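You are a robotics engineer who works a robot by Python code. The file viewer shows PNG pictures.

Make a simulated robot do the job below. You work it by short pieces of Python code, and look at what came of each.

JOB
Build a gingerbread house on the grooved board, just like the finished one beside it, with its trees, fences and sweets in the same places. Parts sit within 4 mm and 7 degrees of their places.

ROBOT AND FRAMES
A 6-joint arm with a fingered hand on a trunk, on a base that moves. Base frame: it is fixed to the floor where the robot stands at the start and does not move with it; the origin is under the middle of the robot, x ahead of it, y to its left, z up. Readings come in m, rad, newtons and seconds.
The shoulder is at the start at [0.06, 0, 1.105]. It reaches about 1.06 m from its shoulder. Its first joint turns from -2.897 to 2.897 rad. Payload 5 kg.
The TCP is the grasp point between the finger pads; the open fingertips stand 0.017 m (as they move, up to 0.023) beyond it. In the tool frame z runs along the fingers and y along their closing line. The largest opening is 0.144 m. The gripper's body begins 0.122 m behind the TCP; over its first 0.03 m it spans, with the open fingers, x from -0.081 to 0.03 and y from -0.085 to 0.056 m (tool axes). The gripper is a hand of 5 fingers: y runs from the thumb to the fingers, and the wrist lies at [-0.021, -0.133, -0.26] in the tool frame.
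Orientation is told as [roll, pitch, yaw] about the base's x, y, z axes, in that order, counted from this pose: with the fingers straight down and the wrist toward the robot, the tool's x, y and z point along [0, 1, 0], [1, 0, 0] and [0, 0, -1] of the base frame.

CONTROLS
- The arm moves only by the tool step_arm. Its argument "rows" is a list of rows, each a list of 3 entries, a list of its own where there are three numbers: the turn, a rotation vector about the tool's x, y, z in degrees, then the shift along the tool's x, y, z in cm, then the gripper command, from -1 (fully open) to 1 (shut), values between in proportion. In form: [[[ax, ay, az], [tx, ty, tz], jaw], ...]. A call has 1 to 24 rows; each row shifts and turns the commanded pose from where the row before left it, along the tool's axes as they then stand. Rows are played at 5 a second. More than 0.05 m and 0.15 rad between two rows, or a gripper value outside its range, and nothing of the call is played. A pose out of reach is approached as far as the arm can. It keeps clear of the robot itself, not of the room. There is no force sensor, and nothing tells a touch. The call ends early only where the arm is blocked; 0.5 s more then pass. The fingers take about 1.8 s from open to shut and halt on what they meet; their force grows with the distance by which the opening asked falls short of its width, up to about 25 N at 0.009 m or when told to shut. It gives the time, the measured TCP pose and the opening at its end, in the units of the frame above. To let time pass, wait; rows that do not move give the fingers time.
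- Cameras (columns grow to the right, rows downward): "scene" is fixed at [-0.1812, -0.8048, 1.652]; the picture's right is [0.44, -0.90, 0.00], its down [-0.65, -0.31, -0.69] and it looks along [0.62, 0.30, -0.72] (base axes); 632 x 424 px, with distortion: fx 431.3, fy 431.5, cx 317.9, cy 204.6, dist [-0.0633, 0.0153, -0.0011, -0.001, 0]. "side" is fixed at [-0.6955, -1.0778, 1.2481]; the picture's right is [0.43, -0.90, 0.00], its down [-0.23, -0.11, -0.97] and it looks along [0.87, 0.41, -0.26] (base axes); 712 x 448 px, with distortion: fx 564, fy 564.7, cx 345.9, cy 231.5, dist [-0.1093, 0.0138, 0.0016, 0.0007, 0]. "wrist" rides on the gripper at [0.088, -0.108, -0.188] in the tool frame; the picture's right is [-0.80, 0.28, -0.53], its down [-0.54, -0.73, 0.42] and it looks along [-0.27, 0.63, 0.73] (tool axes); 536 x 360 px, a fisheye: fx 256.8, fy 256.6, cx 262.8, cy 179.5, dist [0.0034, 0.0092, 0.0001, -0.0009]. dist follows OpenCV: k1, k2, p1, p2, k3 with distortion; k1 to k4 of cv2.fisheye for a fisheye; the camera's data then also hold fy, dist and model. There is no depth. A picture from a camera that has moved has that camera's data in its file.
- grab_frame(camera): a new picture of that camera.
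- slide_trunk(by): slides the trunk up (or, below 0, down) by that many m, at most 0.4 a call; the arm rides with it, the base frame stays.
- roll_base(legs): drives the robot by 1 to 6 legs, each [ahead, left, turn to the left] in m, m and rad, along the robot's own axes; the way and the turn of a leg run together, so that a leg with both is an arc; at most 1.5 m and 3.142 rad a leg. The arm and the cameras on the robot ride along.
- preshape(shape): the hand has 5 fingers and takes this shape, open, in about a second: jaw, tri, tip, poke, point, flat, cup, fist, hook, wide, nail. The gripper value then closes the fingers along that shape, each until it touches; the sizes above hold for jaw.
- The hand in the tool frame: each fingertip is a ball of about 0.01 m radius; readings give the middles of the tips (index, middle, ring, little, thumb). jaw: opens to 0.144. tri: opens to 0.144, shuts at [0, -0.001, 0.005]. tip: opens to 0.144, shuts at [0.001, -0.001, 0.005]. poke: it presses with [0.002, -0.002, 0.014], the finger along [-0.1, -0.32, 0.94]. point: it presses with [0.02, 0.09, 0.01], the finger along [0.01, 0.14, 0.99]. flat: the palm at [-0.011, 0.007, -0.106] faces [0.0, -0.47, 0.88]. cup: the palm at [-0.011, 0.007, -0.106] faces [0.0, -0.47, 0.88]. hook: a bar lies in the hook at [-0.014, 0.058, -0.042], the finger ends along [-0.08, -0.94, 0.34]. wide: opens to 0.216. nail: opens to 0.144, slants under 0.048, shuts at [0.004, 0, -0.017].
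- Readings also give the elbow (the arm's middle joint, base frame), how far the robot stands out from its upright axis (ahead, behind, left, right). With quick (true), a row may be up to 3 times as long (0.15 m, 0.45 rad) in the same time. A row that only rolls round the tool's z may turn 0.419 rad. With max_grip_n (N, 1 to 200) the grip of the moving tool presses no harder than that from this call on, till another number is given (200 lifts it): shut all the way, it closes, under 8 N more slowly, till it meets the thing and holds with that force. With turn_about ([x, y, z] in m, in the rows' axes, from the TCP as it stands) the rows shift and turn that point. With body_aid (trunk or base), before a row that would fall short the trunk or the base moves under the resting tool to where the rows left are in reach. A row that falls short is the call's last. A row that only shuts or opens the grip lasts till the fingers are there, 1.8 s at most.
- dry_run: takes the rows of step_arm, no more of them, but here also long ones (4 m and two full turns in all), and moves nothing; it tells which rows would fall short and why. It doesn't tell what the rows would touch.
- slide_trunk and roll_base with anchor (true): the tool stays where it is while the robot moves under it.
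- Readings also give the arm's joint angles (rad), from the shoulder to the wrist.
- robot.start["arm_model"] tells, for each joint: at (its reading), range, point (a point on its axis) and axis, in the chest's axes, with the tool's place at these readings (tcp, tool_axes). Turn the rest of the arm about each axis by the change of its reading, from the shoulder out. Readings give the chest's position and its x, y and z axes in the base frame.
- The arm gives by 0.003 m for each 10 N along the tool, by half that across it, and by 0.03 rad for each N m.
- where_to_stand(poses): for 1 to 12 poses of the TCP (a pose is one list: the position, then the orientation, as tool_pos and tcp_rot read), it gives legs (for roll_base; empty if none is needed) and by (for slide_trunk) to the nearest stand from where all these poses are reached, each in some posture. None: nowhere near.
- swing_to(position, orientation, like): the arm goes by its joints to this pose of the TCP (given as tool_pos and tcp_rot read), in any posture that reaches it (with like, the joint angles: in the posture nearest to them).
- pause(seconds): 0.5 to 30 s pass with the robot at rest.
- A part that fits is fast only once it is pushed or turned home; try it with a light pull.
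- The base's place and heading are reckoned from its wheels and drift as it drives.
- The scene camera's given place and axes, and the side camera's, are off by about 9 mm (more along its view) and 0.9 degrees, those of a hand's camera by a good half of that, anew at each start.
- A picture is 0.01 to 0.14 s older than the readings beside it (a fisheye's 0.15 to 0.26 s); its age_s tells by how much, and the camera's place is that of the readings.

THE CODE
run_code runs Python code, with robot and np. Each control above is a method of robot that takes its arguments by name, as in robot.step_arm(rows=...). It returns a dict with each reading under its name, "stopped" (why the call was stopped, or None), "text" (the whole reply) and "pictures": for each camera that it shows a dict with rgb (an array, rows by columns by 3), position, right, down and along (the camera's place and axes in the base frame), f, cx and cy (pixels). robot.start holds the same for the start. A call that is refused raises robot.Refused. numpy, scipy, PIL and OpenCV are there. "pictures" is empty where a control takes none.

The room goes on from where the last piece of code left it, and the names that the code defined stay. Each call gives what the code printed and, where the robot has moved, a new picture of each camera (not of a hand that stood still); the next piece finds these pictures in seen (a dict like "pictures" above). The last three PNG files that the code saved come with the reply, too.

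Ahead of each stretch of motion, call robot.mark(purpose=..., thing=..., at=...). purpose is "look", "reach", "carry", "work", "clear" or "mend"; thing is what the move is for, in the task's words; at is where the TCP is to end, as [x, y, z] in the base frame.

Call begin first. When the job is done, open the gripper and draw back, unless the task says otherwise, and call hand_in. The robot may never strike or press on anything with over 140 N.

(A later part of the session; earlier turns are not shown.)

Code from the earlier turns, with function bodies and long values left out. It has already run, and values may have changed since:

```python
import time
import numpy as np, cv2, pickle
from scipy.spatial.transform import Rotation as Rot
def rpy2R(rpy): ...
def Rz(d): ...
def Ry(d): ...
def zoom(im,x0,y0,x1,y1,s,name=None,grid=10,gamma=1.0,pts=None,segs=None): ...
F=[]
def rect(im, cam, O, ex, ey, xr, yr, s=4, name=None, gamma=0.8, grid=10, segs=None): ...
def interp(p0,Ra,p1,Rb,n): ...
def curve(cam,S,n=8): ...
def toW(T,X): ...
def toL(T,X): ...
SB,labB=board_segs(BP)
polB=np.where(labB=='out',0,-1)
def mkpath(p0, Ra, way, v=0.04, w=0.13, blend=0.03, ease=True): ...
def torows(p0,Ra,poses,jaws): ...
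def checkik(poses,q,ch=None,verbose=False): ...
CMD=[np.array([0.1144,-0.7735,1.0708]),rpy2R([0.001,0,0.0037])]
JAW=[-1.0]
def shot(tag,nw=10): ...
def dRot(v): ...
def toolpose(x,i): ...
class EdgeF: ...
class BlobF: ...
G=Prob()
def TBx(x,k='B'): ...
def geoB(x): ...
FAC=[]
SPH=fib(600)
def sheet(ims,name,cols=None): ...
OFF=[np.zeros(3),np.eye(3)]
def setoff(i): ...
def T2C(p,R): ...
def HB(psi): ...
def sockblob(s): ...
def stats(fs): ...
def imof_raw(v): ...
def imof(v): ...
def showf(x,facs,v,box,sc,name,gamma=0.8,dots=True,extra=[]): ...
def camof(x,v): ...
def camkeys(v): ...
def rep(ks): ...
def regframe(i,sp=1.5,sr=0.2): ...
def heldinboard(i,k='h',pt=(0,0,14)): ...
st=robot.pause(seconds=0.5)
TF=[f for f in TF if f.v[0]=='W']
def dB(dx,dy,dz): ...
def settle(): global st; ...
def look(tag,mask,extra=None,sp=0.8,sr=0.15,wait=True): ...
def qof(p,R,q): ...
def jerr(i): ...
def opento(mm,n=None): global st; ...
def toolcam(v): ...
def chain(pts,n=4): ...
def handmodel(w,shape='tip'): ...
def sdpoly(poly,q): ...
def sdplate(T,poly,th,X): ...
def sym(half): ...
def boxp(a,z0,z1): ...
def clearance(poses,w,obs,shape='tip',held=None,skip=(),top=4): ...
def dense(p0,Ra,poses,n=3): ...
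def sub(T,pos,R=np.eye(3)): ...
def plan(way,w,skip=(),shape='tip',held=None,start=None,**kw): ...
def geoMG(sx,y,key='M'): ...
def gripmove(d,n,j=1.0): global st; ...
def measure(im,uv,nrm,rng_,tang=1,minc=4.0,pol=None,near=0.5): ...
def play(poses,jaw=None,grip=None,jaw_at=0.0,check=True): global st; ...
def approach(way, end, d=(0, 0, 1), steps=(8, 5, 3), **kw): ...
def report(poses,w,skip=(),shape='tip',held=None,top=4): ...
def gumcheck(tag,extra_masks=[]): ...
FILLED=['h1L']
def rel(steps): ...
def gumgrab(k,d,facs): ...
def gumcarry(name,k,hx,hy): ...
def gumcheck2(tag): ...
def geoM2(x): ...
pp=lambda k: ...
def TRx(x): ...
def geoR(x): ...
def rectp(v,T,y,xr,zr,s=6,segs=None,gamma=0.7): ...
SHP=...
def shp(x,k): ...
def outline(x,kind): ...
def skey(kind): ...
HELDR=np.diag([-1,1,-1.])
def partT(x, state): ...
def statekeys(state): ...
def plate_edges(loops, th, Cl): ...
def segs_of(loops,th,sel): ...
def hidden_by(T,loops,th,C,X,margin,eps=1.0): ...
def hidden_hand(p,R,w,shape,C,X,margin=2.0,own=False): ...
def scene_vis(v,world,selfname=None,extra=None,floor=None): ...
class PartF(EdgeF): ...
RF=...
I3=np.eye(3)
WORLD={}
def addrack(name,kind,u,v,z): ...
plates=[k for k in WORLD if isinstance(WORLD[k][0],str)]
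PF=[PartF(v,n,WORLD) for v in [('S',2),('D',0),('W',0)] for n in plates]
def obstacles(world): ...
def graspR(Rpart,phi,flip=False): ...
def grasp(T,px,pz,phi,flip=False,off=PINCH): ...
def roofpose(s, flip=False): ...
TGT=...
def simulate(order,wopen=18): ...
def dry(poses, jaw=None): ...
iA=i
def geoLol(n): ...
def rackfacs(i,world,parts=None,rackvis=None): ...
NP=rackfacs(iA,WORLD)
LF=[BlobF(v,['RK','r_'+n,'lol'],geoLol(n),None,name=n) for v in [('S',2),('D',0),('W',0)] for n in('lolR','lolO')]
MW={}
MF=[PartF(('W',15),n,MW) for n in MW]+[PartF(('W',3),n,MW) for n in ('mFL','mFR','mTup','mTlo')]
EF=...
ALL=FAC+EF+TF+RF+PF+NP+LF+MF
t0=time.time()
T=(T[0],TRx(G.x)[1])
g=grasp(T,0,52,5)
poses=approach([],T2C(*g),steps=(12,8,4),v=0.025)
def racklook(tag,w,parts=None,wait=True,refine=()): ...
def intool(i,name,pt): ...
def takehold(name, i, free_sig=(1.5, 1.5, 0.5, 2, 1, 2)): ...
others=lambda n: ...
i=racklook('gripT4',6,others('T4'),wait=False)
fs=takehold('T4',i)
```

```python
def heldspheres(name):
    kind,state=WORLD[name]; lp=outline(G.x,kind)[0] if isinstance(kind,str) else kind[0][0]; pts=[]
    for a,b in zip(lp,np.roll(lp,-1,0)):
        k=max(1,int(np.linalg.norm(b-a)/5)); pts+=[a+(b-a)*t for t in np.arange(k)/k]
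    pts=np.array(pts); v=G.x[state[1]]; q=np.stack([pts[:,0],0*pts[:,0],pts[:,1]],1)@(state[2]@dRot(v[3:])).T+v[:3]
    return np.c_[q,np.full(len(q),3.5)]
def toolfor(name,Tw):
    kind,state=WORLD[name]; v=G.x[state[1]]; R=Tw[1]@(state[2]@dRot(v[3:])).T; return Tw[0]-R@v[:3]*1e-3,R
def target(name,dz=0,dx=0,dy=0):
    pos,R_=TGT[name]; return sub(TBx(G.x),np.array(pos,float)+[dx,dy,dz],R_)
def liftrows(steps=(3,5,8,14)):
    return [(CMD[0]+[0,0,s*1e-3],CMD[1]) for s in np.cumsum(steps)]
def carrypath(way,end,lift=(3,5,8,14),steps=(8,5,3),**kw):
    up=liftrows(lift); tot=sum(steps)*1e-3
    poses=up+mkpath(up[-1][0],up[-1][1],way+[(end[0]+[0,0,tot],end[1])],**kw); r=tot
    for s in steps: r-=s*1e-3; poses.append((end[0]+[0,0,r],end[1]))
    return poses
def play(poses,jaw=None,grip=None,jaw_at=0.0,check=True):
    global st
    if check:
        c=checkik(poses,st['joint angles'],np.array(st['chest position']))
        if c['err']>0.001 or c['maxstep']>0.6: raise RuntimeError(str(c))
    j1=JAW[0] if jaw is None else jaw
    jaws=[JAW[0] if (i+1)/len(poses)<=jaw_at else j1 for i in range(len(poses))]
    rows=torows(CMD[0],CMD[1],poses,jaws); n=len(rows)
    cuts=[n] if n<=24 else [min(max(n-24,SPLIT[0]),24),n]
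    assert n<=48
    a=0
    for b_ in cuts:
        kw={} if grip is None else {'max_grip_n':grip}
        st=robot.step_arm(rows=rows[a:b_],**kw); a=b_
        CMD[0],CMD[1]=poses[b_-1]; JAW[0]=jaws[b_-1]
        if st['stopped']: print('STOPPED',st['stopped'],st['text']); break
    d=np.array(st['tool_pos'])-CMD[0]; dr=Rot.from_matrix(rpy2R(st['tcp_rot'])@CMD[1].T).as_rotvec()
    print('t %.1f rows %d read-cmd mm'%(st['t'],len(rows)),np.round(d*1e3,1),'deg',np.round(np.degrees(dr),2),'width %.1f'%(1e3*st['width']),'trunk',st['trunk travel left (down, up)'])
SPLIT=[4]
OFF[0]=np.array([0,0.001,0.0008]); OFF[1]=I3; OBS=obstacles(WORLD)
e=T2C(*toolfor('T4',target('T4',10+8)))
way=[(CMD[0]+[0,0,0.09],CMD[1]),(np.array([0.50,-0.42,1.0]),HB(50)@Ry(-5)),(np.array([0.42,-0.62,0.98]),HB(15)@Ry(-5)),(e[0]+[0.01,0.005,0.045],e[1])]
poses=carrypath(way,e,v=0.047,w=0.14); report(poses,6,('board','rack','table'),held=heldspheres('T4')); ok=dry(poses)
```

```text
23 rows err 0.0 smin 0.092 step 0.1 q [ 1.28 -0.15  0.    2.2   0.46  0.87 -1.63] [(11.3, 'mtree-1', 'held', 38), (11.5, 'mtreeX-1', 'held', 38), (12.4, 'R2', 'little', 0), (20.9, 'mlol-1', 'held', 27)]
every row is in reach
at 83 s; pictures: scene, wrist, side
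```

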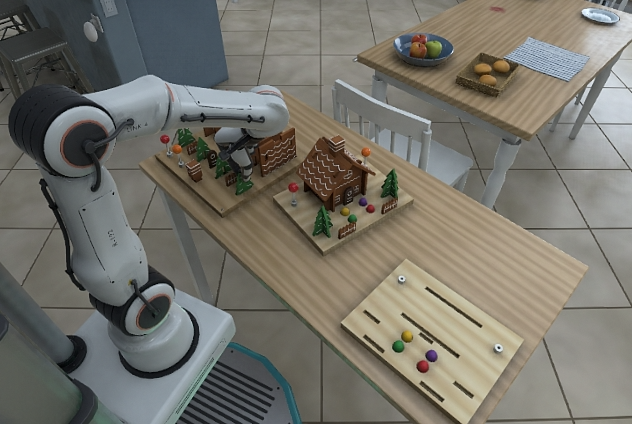

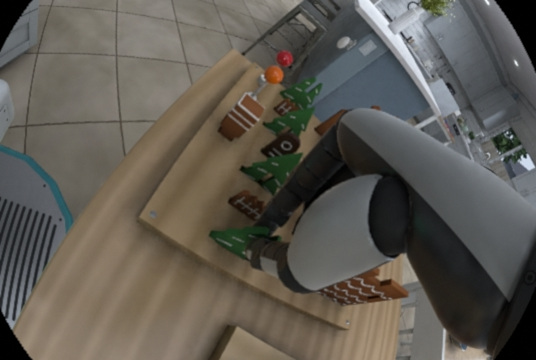

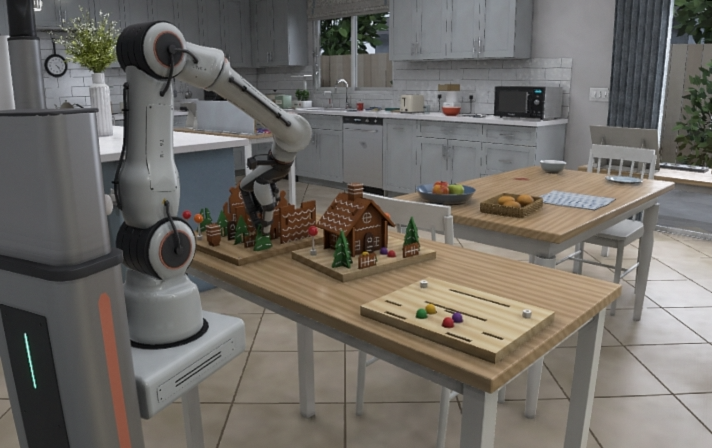

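```python
way=[(CMD[0]+[0,0,0.10],CMD[1]),(np.array([0.50,-0.42,1.018]),HB(50)@Ry(-5)),(np.array([0.43,-0.62,0.995]),HB(15)@Ry(-5)),(e[0]+[0.01,0.005,0.045],e[1])]
poses=carrypath(way,e,v=0.047,w=0.14); report(poses,6,('board','rack','table'),held=heldspheres('T4')); assert dry(poses)
robot.mark(purpose='carry',thing='lower half of the left tree',at=list(e[0]-[0,0,0.018]))
play(poses)
for k,hx,hy in (('gYel',-30,-46),('gGrn',-30,-76),('gPur',30,-46),('gRed',30,-76)):
    G.var('b_'+k,[hx,hy,0,0,0,0],1e-6); WORLD[k]=(([sym([(11,0),(10,8),(6,14),(0,16)])],20),('board','b_'+k,I3,None))
def BWORLD(): return {k:w for k,w in WORLD.items() if w[1][0] in('board','tool')}
def boardlook(tag,w,wait=True,outer=True):
    if wait: settle()
    f=shot(tag); i=len(F)-1; regframe(i,1.2,0.15); f['w']=w; v=('W',i); W=BWORLD()
    fs=[EdgeF(v,['B','bd'],geoB,scene_vis(v,W,None,lambda X,uv,idx:~np.isin(labB[idx],FILLED)&((idx>=4)|outer)),pol=polB,name='board')]
    G.solve(fs,free=['w%d'%i],rs=(3,2,1.5),it=2); f['facs']=fs
    rep(['w%d'%i]); stats(fs); setoff(i); return i
def relpose(name,i,Tref=None):
    kind,state=WORLD[name]; T=partT(G.x,state[:3]+(i,)); Tr=Tref or target(name)
    return T,toL(Tr,T[0]),np.degrees(Rot.from_matrix(Tr[1].T@T[1]).as_rotvec())
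def heldfit(name,i,views='WD',pts=None,rs=(2.5,1.5),**kw):
    W=BWORLD(); fs=[PartF((c,i),name,W,floor=G.x['B'][2]*1e-3+0.001,**kw) for c in views]; k=WORLD[name][1][1]
    G.solve(fs,free=[k],rs=rs); rep([k]); stats(fs); where(name,i,pts); return fs
def where(name,i,pts=None):
    T,d,r=relpose(name,i); print(name,'origin vs target',np.round(d,2),'rot deg',np.round(r,2))
    if pts is not None: print('  pts-target',np.round(toL(target(name),toW(T,pts))-np.array(pts),2).tolist())
def showheld(name,i,fs,half=(60,50),sw=9):
    T=relpose(name,i)[0]; ims=[]
    for c,nm in (('W','a.png'),('D','b.png'),('S','c.png')):
        if not any(f.v==(c,i) for f in fs): continue
        cam=camof(G.x,(c,i)); lp=outline(G.x,WORLD[name][0])[0]; q=cam.proj(toW(T,np.stack([lp[:,0],0*lp[:,0],lp[:,1]],1))); lo=q.min(0)-14; hi=q.max(0)+14
        s=min(1000/(hi-lo).max(),12); showf(G.x,fs+(F[i]['facs'] if c=='W' else []),(c,i),(int(lo[0]),int(lo[1]),int(hi[0]),int(hi[1])),s,nm,gamma=0.7,extra=[] if c=='W' else [(g_,(255,255,0)) for g_ in curve(cam,geoB(G.x))])
i=boardlook('T4over',6)
fs=heldfit('T4',i,'WD',[[-20,0,-10],[20,0,-10]]); showheld('T4',i,fs)
```

```text
24 rows err 0.0 smin 0.092 step 0.1 q [ 1.28 -0.15  0.    2.2   0.46  0.87 -1.63] [(12.4, 'R2', 'little', 0), (26.7, 'mtree-1', 'held', 40), (26.7, 'mtreeX-1', 'held', 40), (28.1, 'F2', 'index', 0)]
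every row is in reach
t 89.1 rows 24 read-cmd mm [-1.6  1.9  0.6] deg [0.1  0.04 0.13] width 3.3 trunk [-0.364, 0.226]
w34 [ 0.46 -0.68 -0.33  0.02  0.05 -0.02] [0.13 0.11 0.35 0.09 0.08 0.04]
[(('W', 34), 'board', 352, 0.21)]
true-cmd [-0.74  0.96 -0.31] [0.2  0.08 0.25]
h_T4 [ 5.64 -3.45 53.16 -2.6  -0.09  3.28] [0.32 0.2  0.39 0.24 0.48 0.52]
[(('W', 34), 'T4', 128, 0.6), (('D', 34), 'T4', 39, 0.25)]
T4 origin vs target [-0.19 -3.41 17.88] rot deg [-2.73  0.07  3.53]
  pts-target [[-0.15, -5.11, 17.94], [-0.23, -2.65, 17.84]]
at 90 s; pictures: scene, wrist, side, a.png, b.png
```

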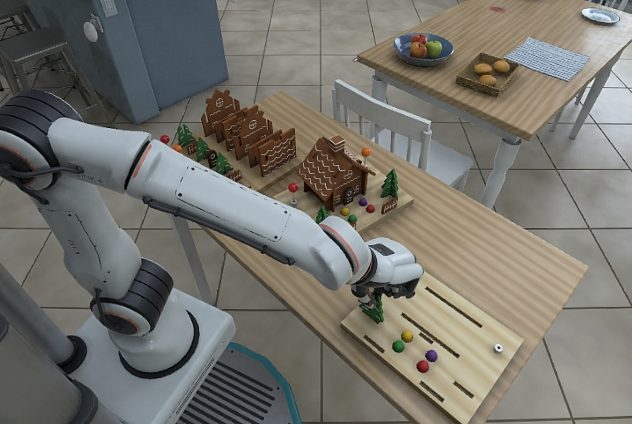

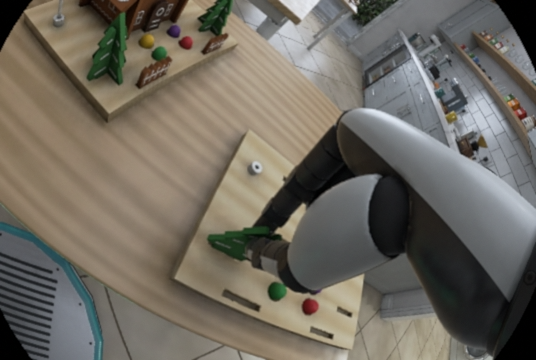

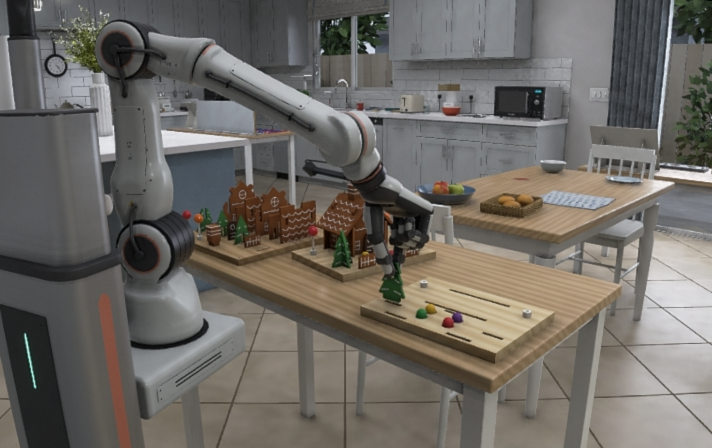

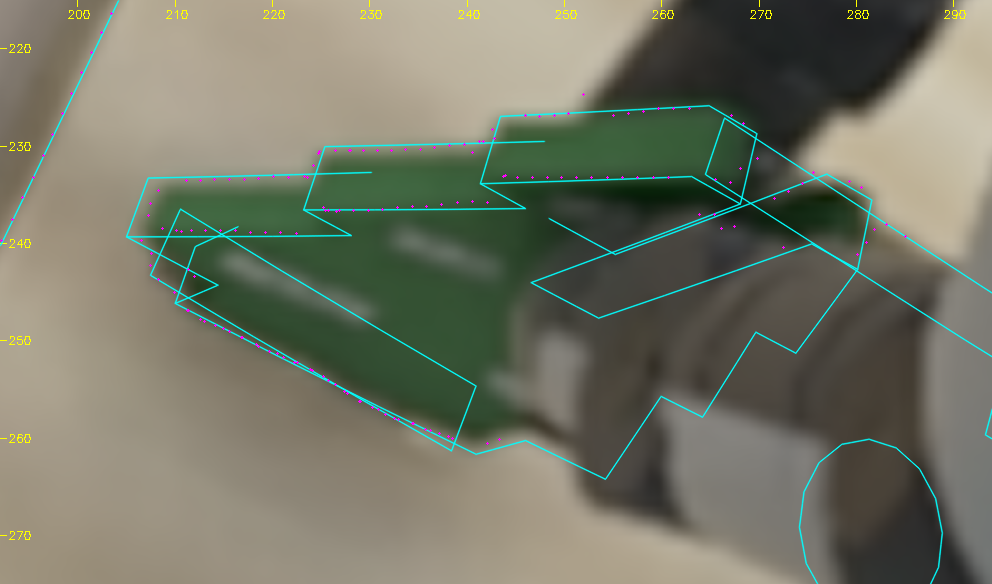

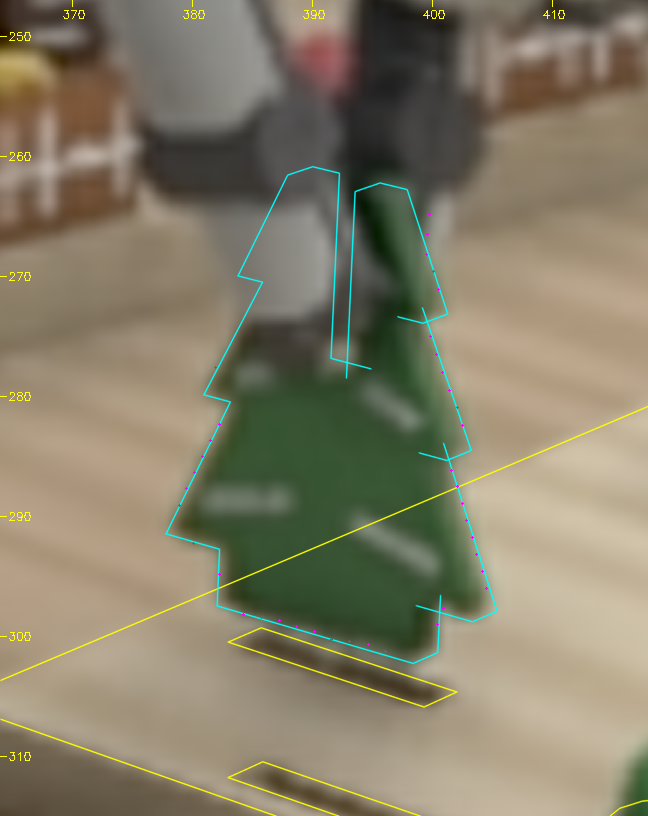

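```python
zoom(F[i]['wrist'],195,215,265,275,14,'a.png',gamma=0.6)
T=relpose('T4',i)[0]
sheet([rectp(('D',i),T,-3.4,(-40,40),(-20,75),7,segs=[np.vstack([outline(G.x,'treeLo')[0],outline(G.x,'treeLo')[0][:1]])]),rectp(('S',i),T,-3.4,(-40,40),(-20,75),7,segs=[np.vstack([outline(G.x,'treeLo')[0],outline(G.x,'treeLo')[0][:1]])])],'b.png')
rect(F[i]['wrist'],camof(G.x,('W',i)),toW(T,[0,-3.4,0]),T[1][:,0],T[1][:,2],(-45,45),(-30,75),9,'c.png',gamma=0.6,segs=[np.vstack([outline(G.x,'treeLo')[0],outline(G.x,'treeLo')[0][:1]])]);
```

```text
at 90 s; pictures: a.png, b.png, c.png
```

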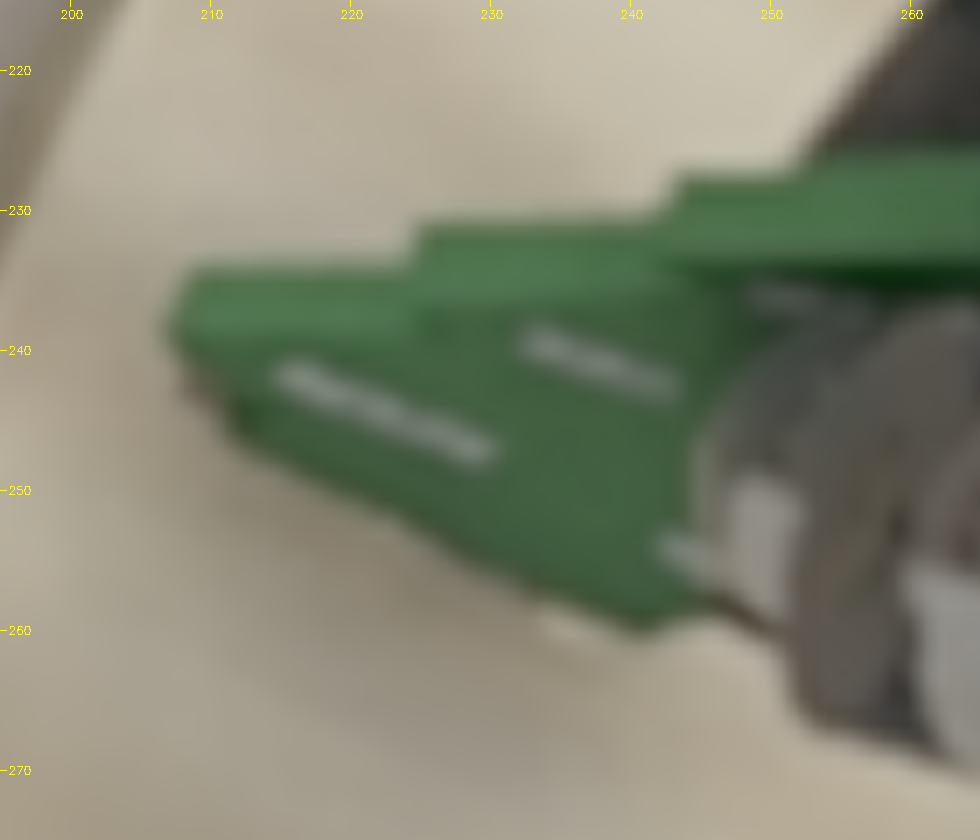

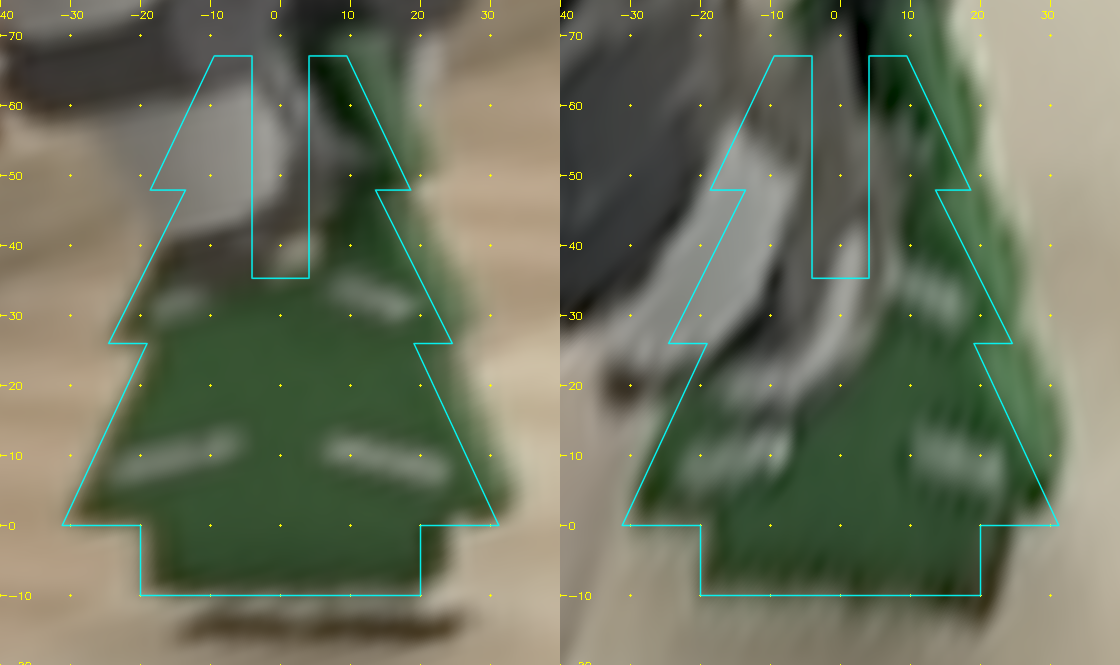

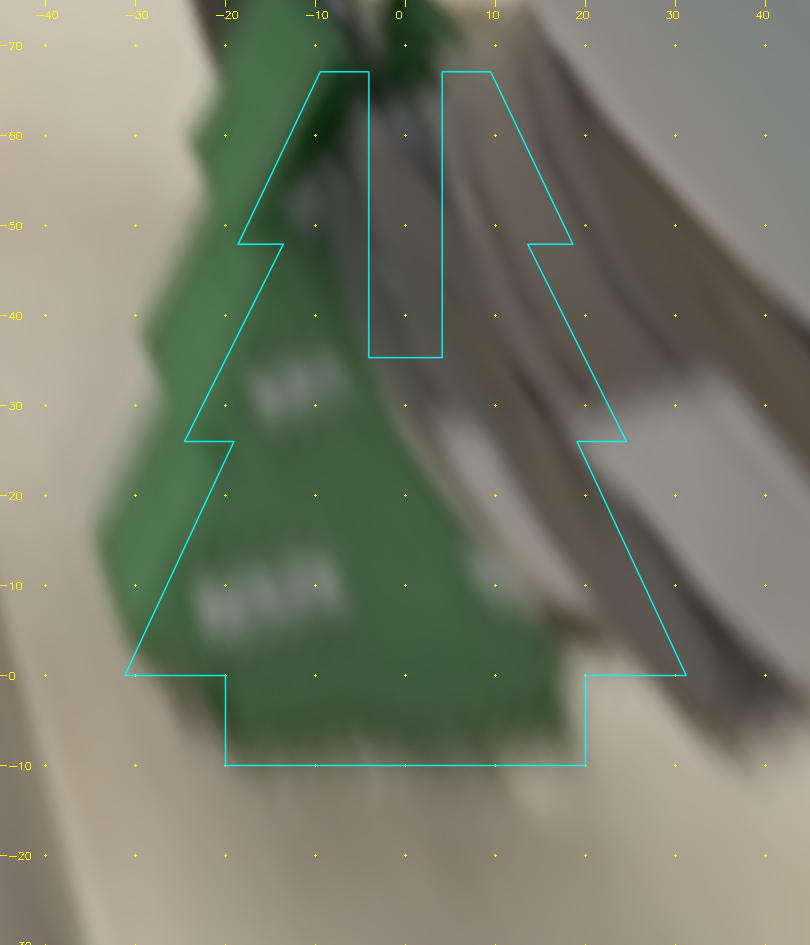

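```python
def moveto(name,dz,n=3,dx=0,dy=0,frac=None):
    e=T2C(*toolfor(name,target(name,dz,dx,dy)))
    # sideways and turning first, sinking throughout
    ps=interp(CMD[0],CMD[1],e[0],e[1],n); out=[]
    for k,(p,R) in enumerate(ps):
        t=min(1,(k+1)/max(1,n-1)) if frac is None else frac[k]
        pl,Rl=CMD[0]+(e[0]-CMD[0])*t,Rot.from_rotvec(Rot.from_matrix(e[1]@CMD[1].T).as_rotvec()*t).as_matrix()@CMD[1]
        out.append((np.r_[pl[:2],p[2]],Rl))
    play(out)
moveto('T4',13,3)
i=boardlook('T4low',6); where('T4',i,[[-20,0,-10],[20,0,-10]])
hk=G.x['h_T4'].copy()
fs=heldfit('T4',i,'WD',[[-20,0,-10],[20,0,-10]],rs=(1.5,)); showheld('T4',i,fs)
```

```text
t 90.6 rows 3 read-cmd mm [0.4 3.3 1. ] deg [-0.05 -0.16 -0.07] width 3.3 trunk [-0.364, 0.226]
w35 [ 0.54 -0.99  0.    0.02  0.01  0.04] [0.12 0.12 0.34 0.09 0.07 0.04]
[(('W', 35), 'board', 355, 0.19)]
true-cmd [0.37 2.65 0.22] [-0.02 -0.09 -0.03]
T4 origin vs target [-1.81  0.75 13.53] rot deg [ 0.23 -0.15 -0.28]
  pts-target [[-1.78, 0.89, 13.47], [-1.78, 0.7, 13.58]]
h_T4 [ 5.71 -3.35 53.61 -2.96  0.38  3.87] [0.27 0.24 0.49 0.29 0.45 0.51]
[(('W', 35), 'T4', 123, 0.42), (('D', 35), 'T4', 31, 0.34)]
T4 origin vs target [-1.84  0.88 13.08] rot deg [-0.11  0.31  0.32]
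  pts-target [[-1.89, 0.74, 13.19], [-1.89, 0.97, 12.97]]
at 91 s; pictures: scene, wrist, side, a.png, b.png
```

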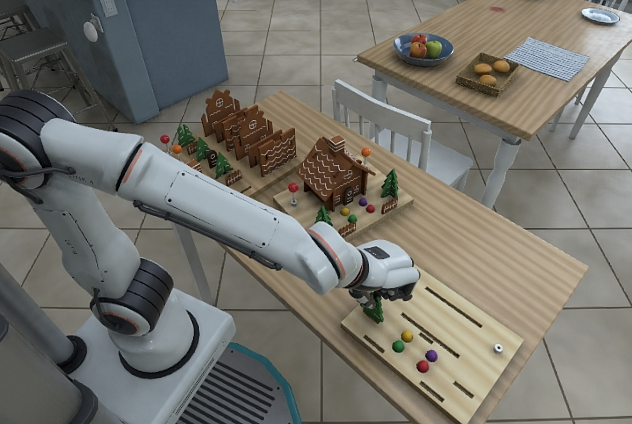

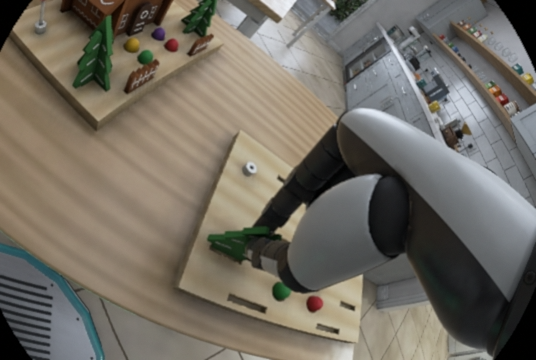

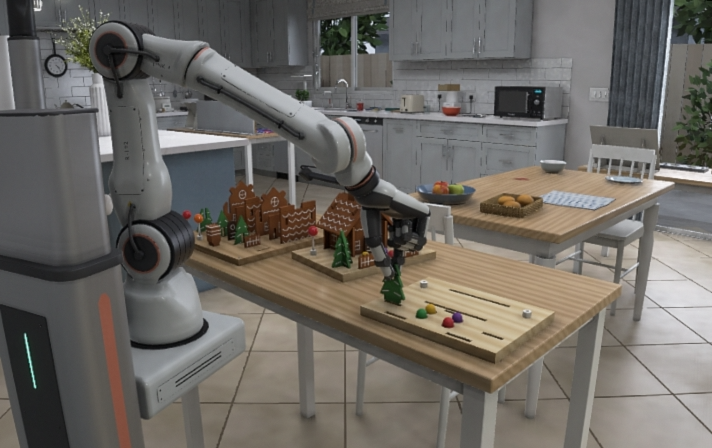

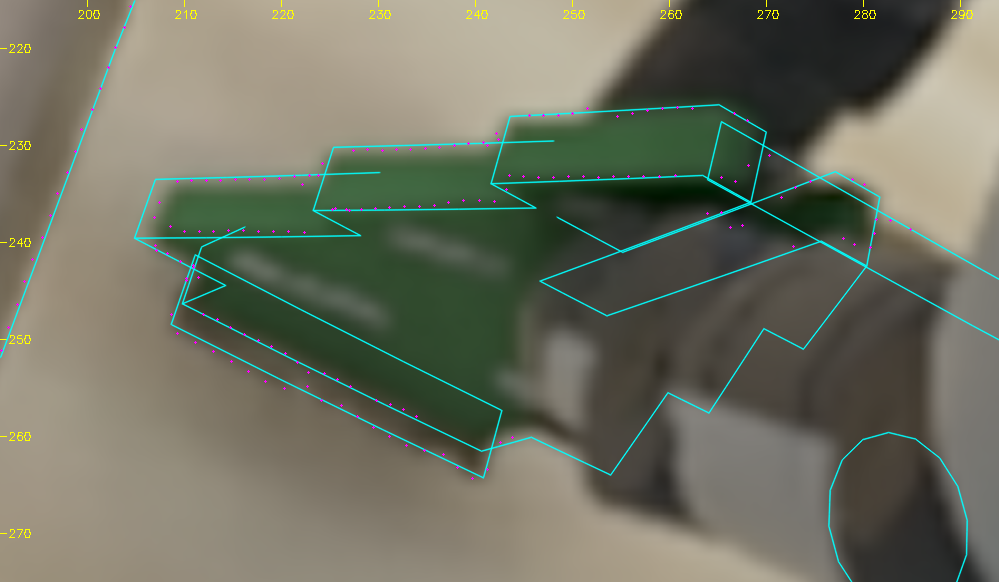

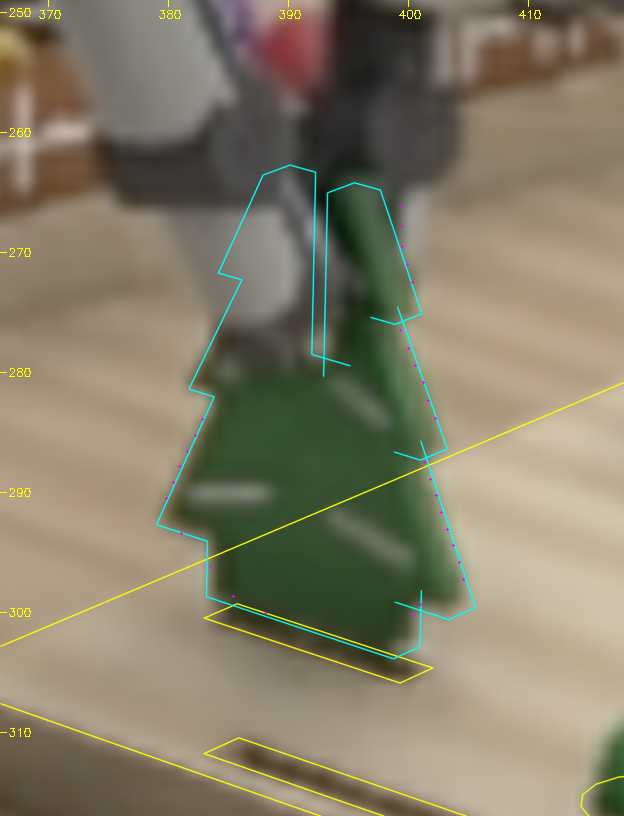

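```python
PTS4=[[-20,0,-10],[20,0,-10]]
rel([(1.8,-0.8,-1.0),(1.8,-0.8,-2.2)])
i=boardlook('T4mouth',6); where('T4',i,PTS4); jerr(34); jerr(35); jerr(i)
```

```text
t 91.8 rows 2 read-cmd mm [0.3 1.6 1. ] deg [-0.05 -0.16 -0.07] width 3.3 trunk [-0.364, 0.226]
w36 [ 0.99 -0.82  0.    0.01  0.04  0.05] [0.11 0.11 0.33 0.09 0.07 0.04]
[(('W', 36), 'board', 359, 0.19)]
true-cmd [1.   1.87 0.66] [ 0.   -0.06 -0.02]
T4 origin vs target [ 0.49  0.89 11.32] rot deg [-0.15  0.32  0.33]
  pts-target [[0.44, 0.75, 11.43], [0.44, 0.98, 11.21]]
34           T4over qc [ 1.2739 -0.1526  2.2058  0.4618  0.8662 -1.6315] true-cmd [ 1.8  0.8 -0.8 -3.4  7.4 -4.7] read-cmd [-1.9 -4.4  4.2 -4.8  4.8 -0.5] [0.0046, -0.3099, 0.955] [-0.364, 0.226]
35            T4low qc [ 1.2858 -0.1767  2.2582  0.561   0.7963 -1.6404] true-cmd [-2.2 -7.8  7.3  1.8 -1.6  2. ] read-cmd [ -4.8 -13.3  10.8  -1.   -4.3   6.4] [0.0046, -0.3099, 0.955] [-0.364, 0.226]
36          T4mouth qc [ 1.2905 -0.1709  2.2586  0.5681  0.7944 -1.6514] true-cmd [-3.5 -5.4  3.7 -0.5 -1.1  5.1] read-cmd [ -5.5 -11.1   8.4  -1.1  -3.4   9.4] [0.0046, -0.3099, 0.955] [-0.364, 0.226]
at 92 s; pictures: scene, wrist, side
```

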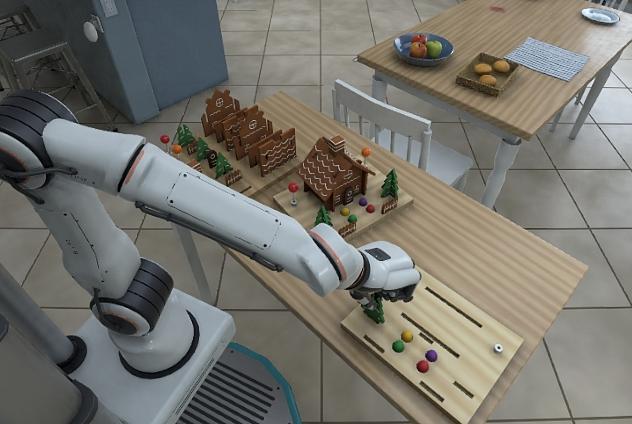

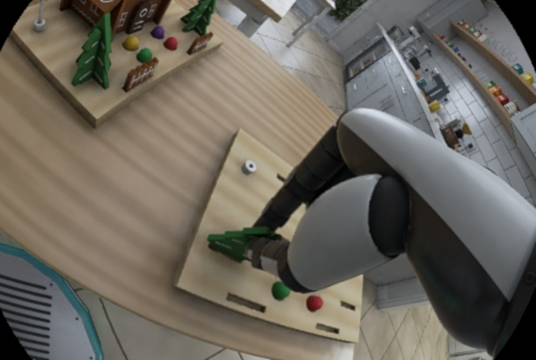

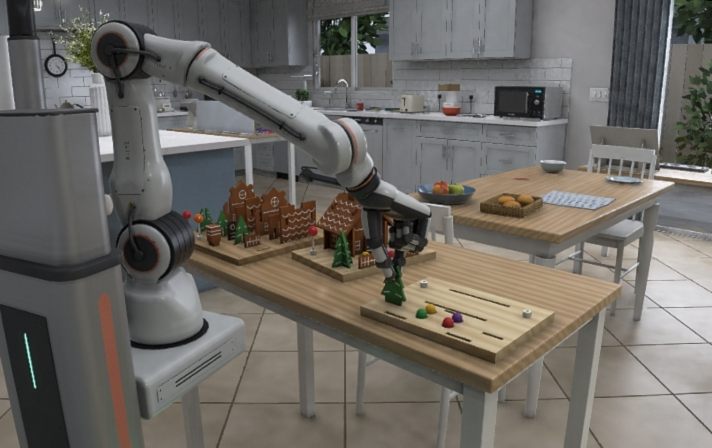

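```python
rel([(-0.4,-0.9,-0.5),(-0.4,-0.9,-2.0),(-0.4,-0.9,-3.6)])
i=boardlook('T4enter',6); where('T4',i,PTS4); jerr(i)
fs=heldfit('T4',i,'WD',PTS4,rs=(1.5,)); showheld('T4',i,fs)
```

```text
t 93.4 rows 3 read-cmd mm [0.2 3.1 1.8] deg [-0.05 -0.16 -0.01] width 3.3 trunk [-0.364, 0.226]
w37 [ 0.88 -0.68  0.39  0.11 -0.02 -0.03] [0.11 0.11 0.33 0.09 0.07 0.04]
[(('W', 37), 'board', 359, 0.19)]
true-cmd [0.58 2.17 1.31] [ 0.   -0.06 -0.05]
T4 origin vs target [-0.06 -0.5   8.37] rot deg [-0.15  0.33  0.3 ]
  pts-target [[-0.12, -0.63, 8.48], [-0.12, -0.43, 8.25]]
37          T4enter qc [ 1.292  -0.1685  2.266   0.5789  0.7873 -1.6617] true-cmd [-2.8 -7.6  4.  -2.7  0.6  6.6] read-cmd [ -6.  -13.5   8.   -2.9  -2.3   8.7] [0.0046, -0.3099, 0.955] [-0.364, 0.226]
h_T4 [ 5.57 -3.34 53.54 -2.84  0.29  3.11] [0.32 0.27 0.55 0.39 0.53 0.56]
[(('W', 37), 'T4', 110, 0.52), (('D', 37), 'T4', 29, 0.41)]
T4 origin vs target [ 0.08 -0.51  8.45] rot deg [-0.04  0.25 -0.46]
  pts-target [[0.04, -0.36, 8.54], [0.03, -0.68, 8.36]]
at 94 s; pictures: scene, wrist, side, a.png, b.png
```

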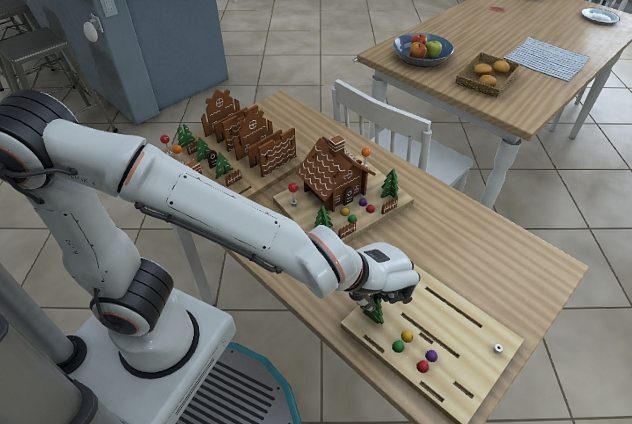

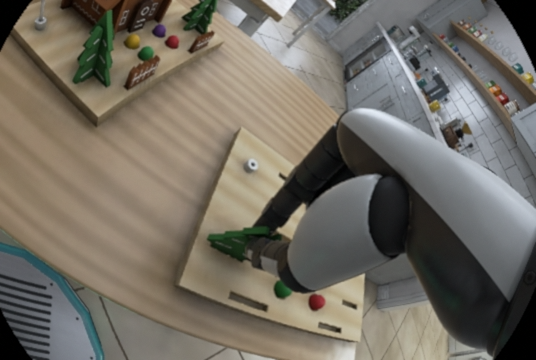

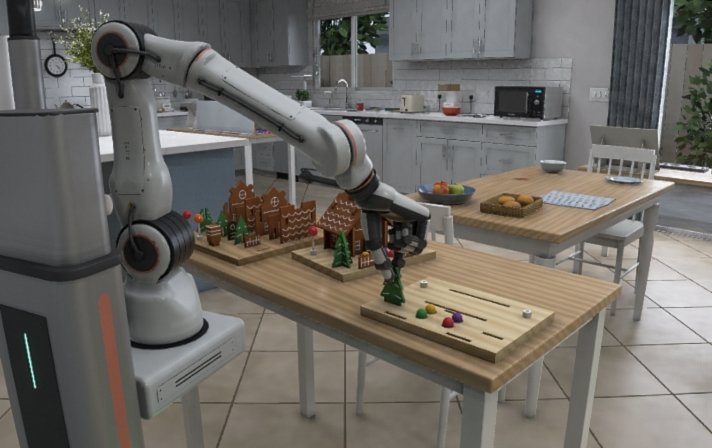

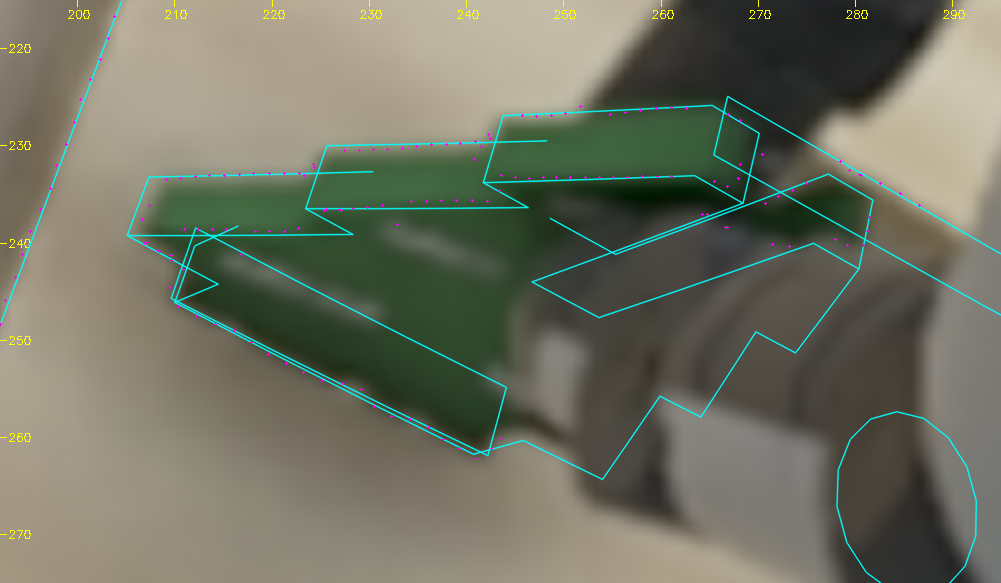

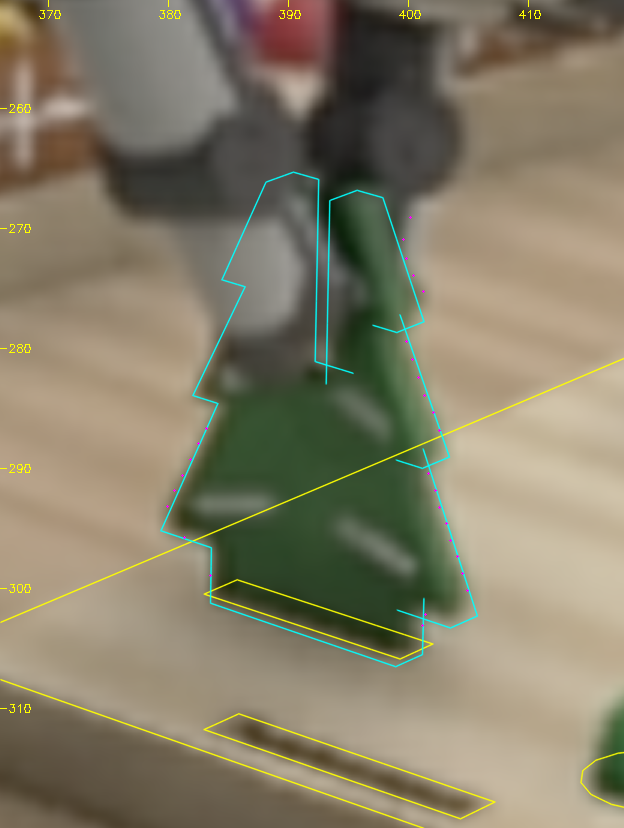

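```python
rel([(0,0.3,-2.5),(0,0.3,-5),(0,0.3,-7.2),(0,0.3,-8.6)])
i=boardlook('T4home',6); where('T4',i,PTS4)
fs=heldfit('T4',i,'WD',PTS4,rs=(1.5,)); showheld('T4',i,fs)
```

```text
t 94.9 rows 4 read-cmd mm [-0.1  1.1  2.1] deg [-0.08 -0.09 -0.02] width 3.3 trunk [-0.364, 0.226]
w38 [ 0.5  -0.08 -0.04  0.09  0.07  0.  ] [0.1  0.11 0.33 0.09 0.07 0.04]
[(('W', 38), 'board', 363, 0.21)]
true-cmd [0.95 1.41 1.99] [ 0.04 -0.06 -0.02]
T4 origin vs target [0.66 0.36 0.53] rot deg [-0.05  0.28 -0.42]
  pts-target [[0.61, 0.5, 0.63], [0.61, 0.21, 0.44]]
h_T4 [ 5.42 -4.05 53.81 -3.9   0.53  2.91] [0.46 0.34 0.64 0.46 0.7  0.75]
[(('W', 38), 'T4', 101, 0.41), (('D', 38), 'T4', 25, 0.37)]
T4 origin vs target [ 0.77 -0.36  0.25] rot deg [-1.1   0.56 -0.62]
  pts-target [[0.67, -0.33, 0.45], [0.67, -0.77, 0.06]]
at 95 s; pictures: scene, wrist, side, a.png, b.png
```

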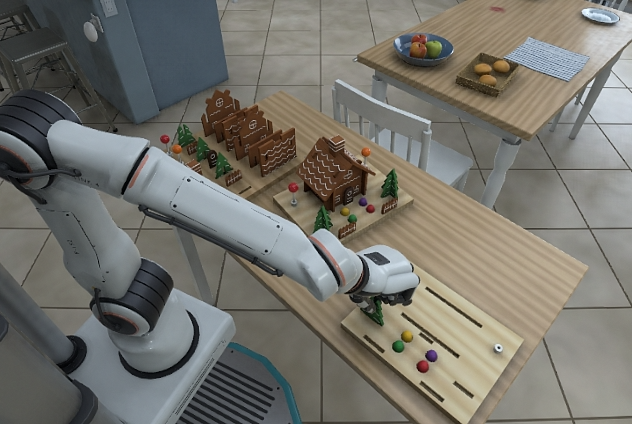

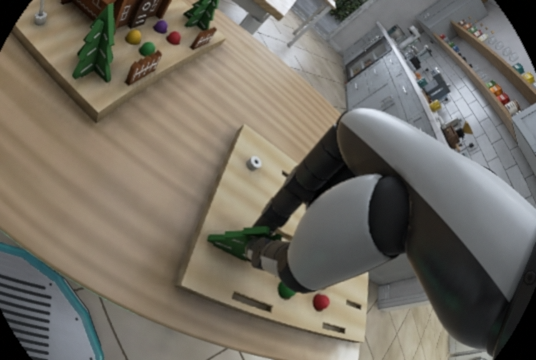

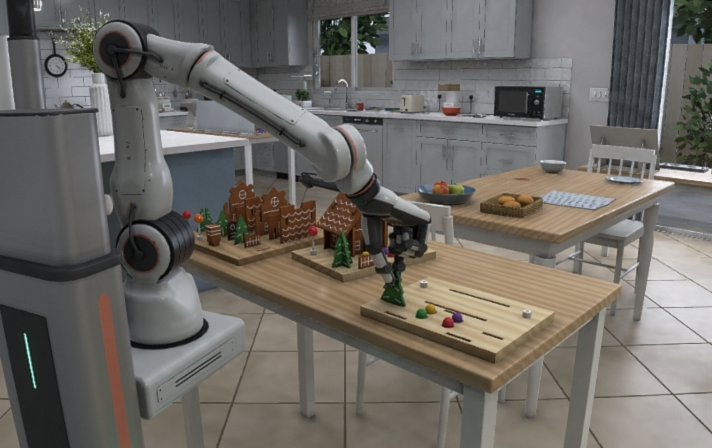

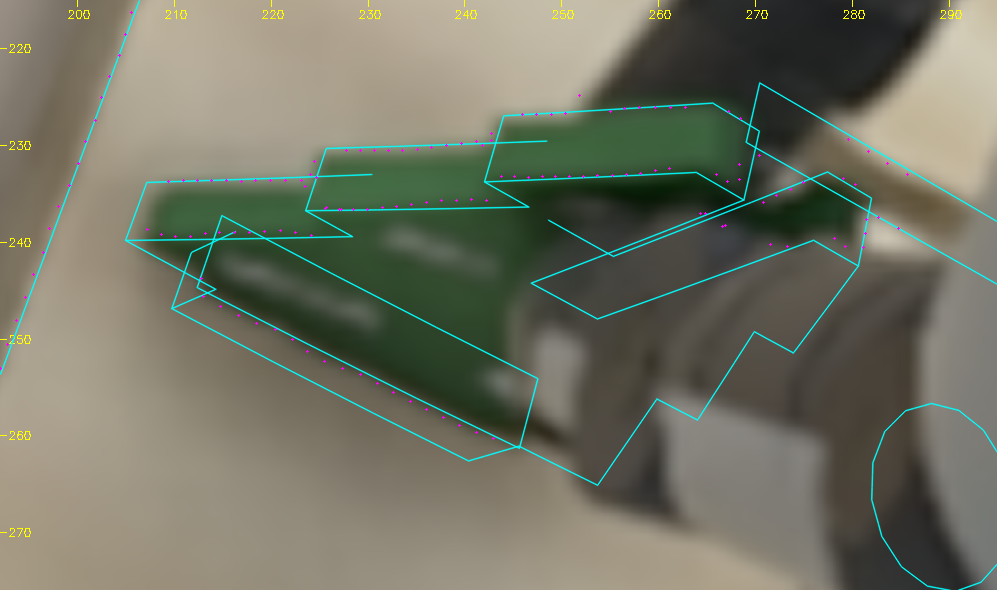

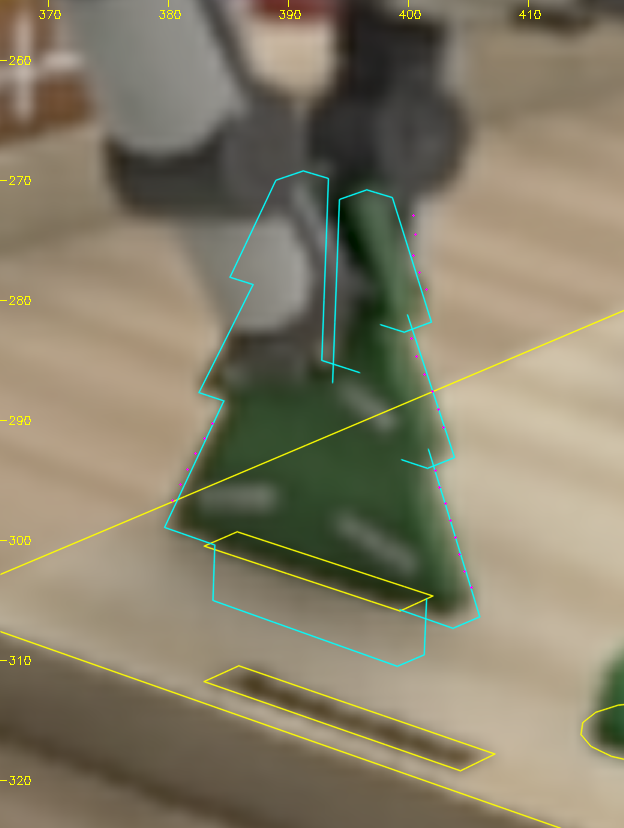

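```python
def setdown(name,i,sig=(1,1,1,3,1,2)):
    T,d,r=relpose(name,i); pos,R_=TGT[name]; k='b_'+name
    G.var(k,np.r_[toL(TBx(G.x),T[0]),r],sig); WORLD[name]=(WORLD[name][0],('board',k,R_,None))
def placedfit(name,i,views='WD',rs=(2.5,1.5)):
    W=BWORLD(); fs=[PartF((c,i),name,W) for c in views]; k=WORLD[name][1][1]
    G.solve(fs,free=[k],rs=rs); rep([k]); stats(fs); where(name,i); return fs
robot.mark(purpose='clear',thing='lower half of the left tree',at=list(CMD[0]+[0,0,0.08]))
setdown('T4',i); opento(20); FILLED.append('tL')
i=boardlook('T4free',20,wait=False); fs=placedfit('T4',i); showheld('T4',i,fs)
```

```text
t 96.9 width 18.7 None
w39 [-0.16 -0.94 -1.06  0.07  0.05  0.05] [0.1  0.11 0.34 0.09 0.07 0.04]
[(('W', 39), 'board', 341, 0.16)]
true-cmd [0.82 1.11 0.06] [ 0.01 -0.06 -0.01]
b_T4 [-111.25  -60.59    0.07   -0.4    -0.11   -0.8 ] [0.33 0.3  0.44 0.36 0.43 0.56]
[(('W', 39), 'T4', 124, 0.47), (('D', 39), 'T4', 31, 0.17)]
T4 origin vs target [ 0.75 -0.59  0.07] rot deg [-0.4  -0.11 -0.8 ]
at 97 s; pictures: scene, wrist, side, a.png, b.png
```

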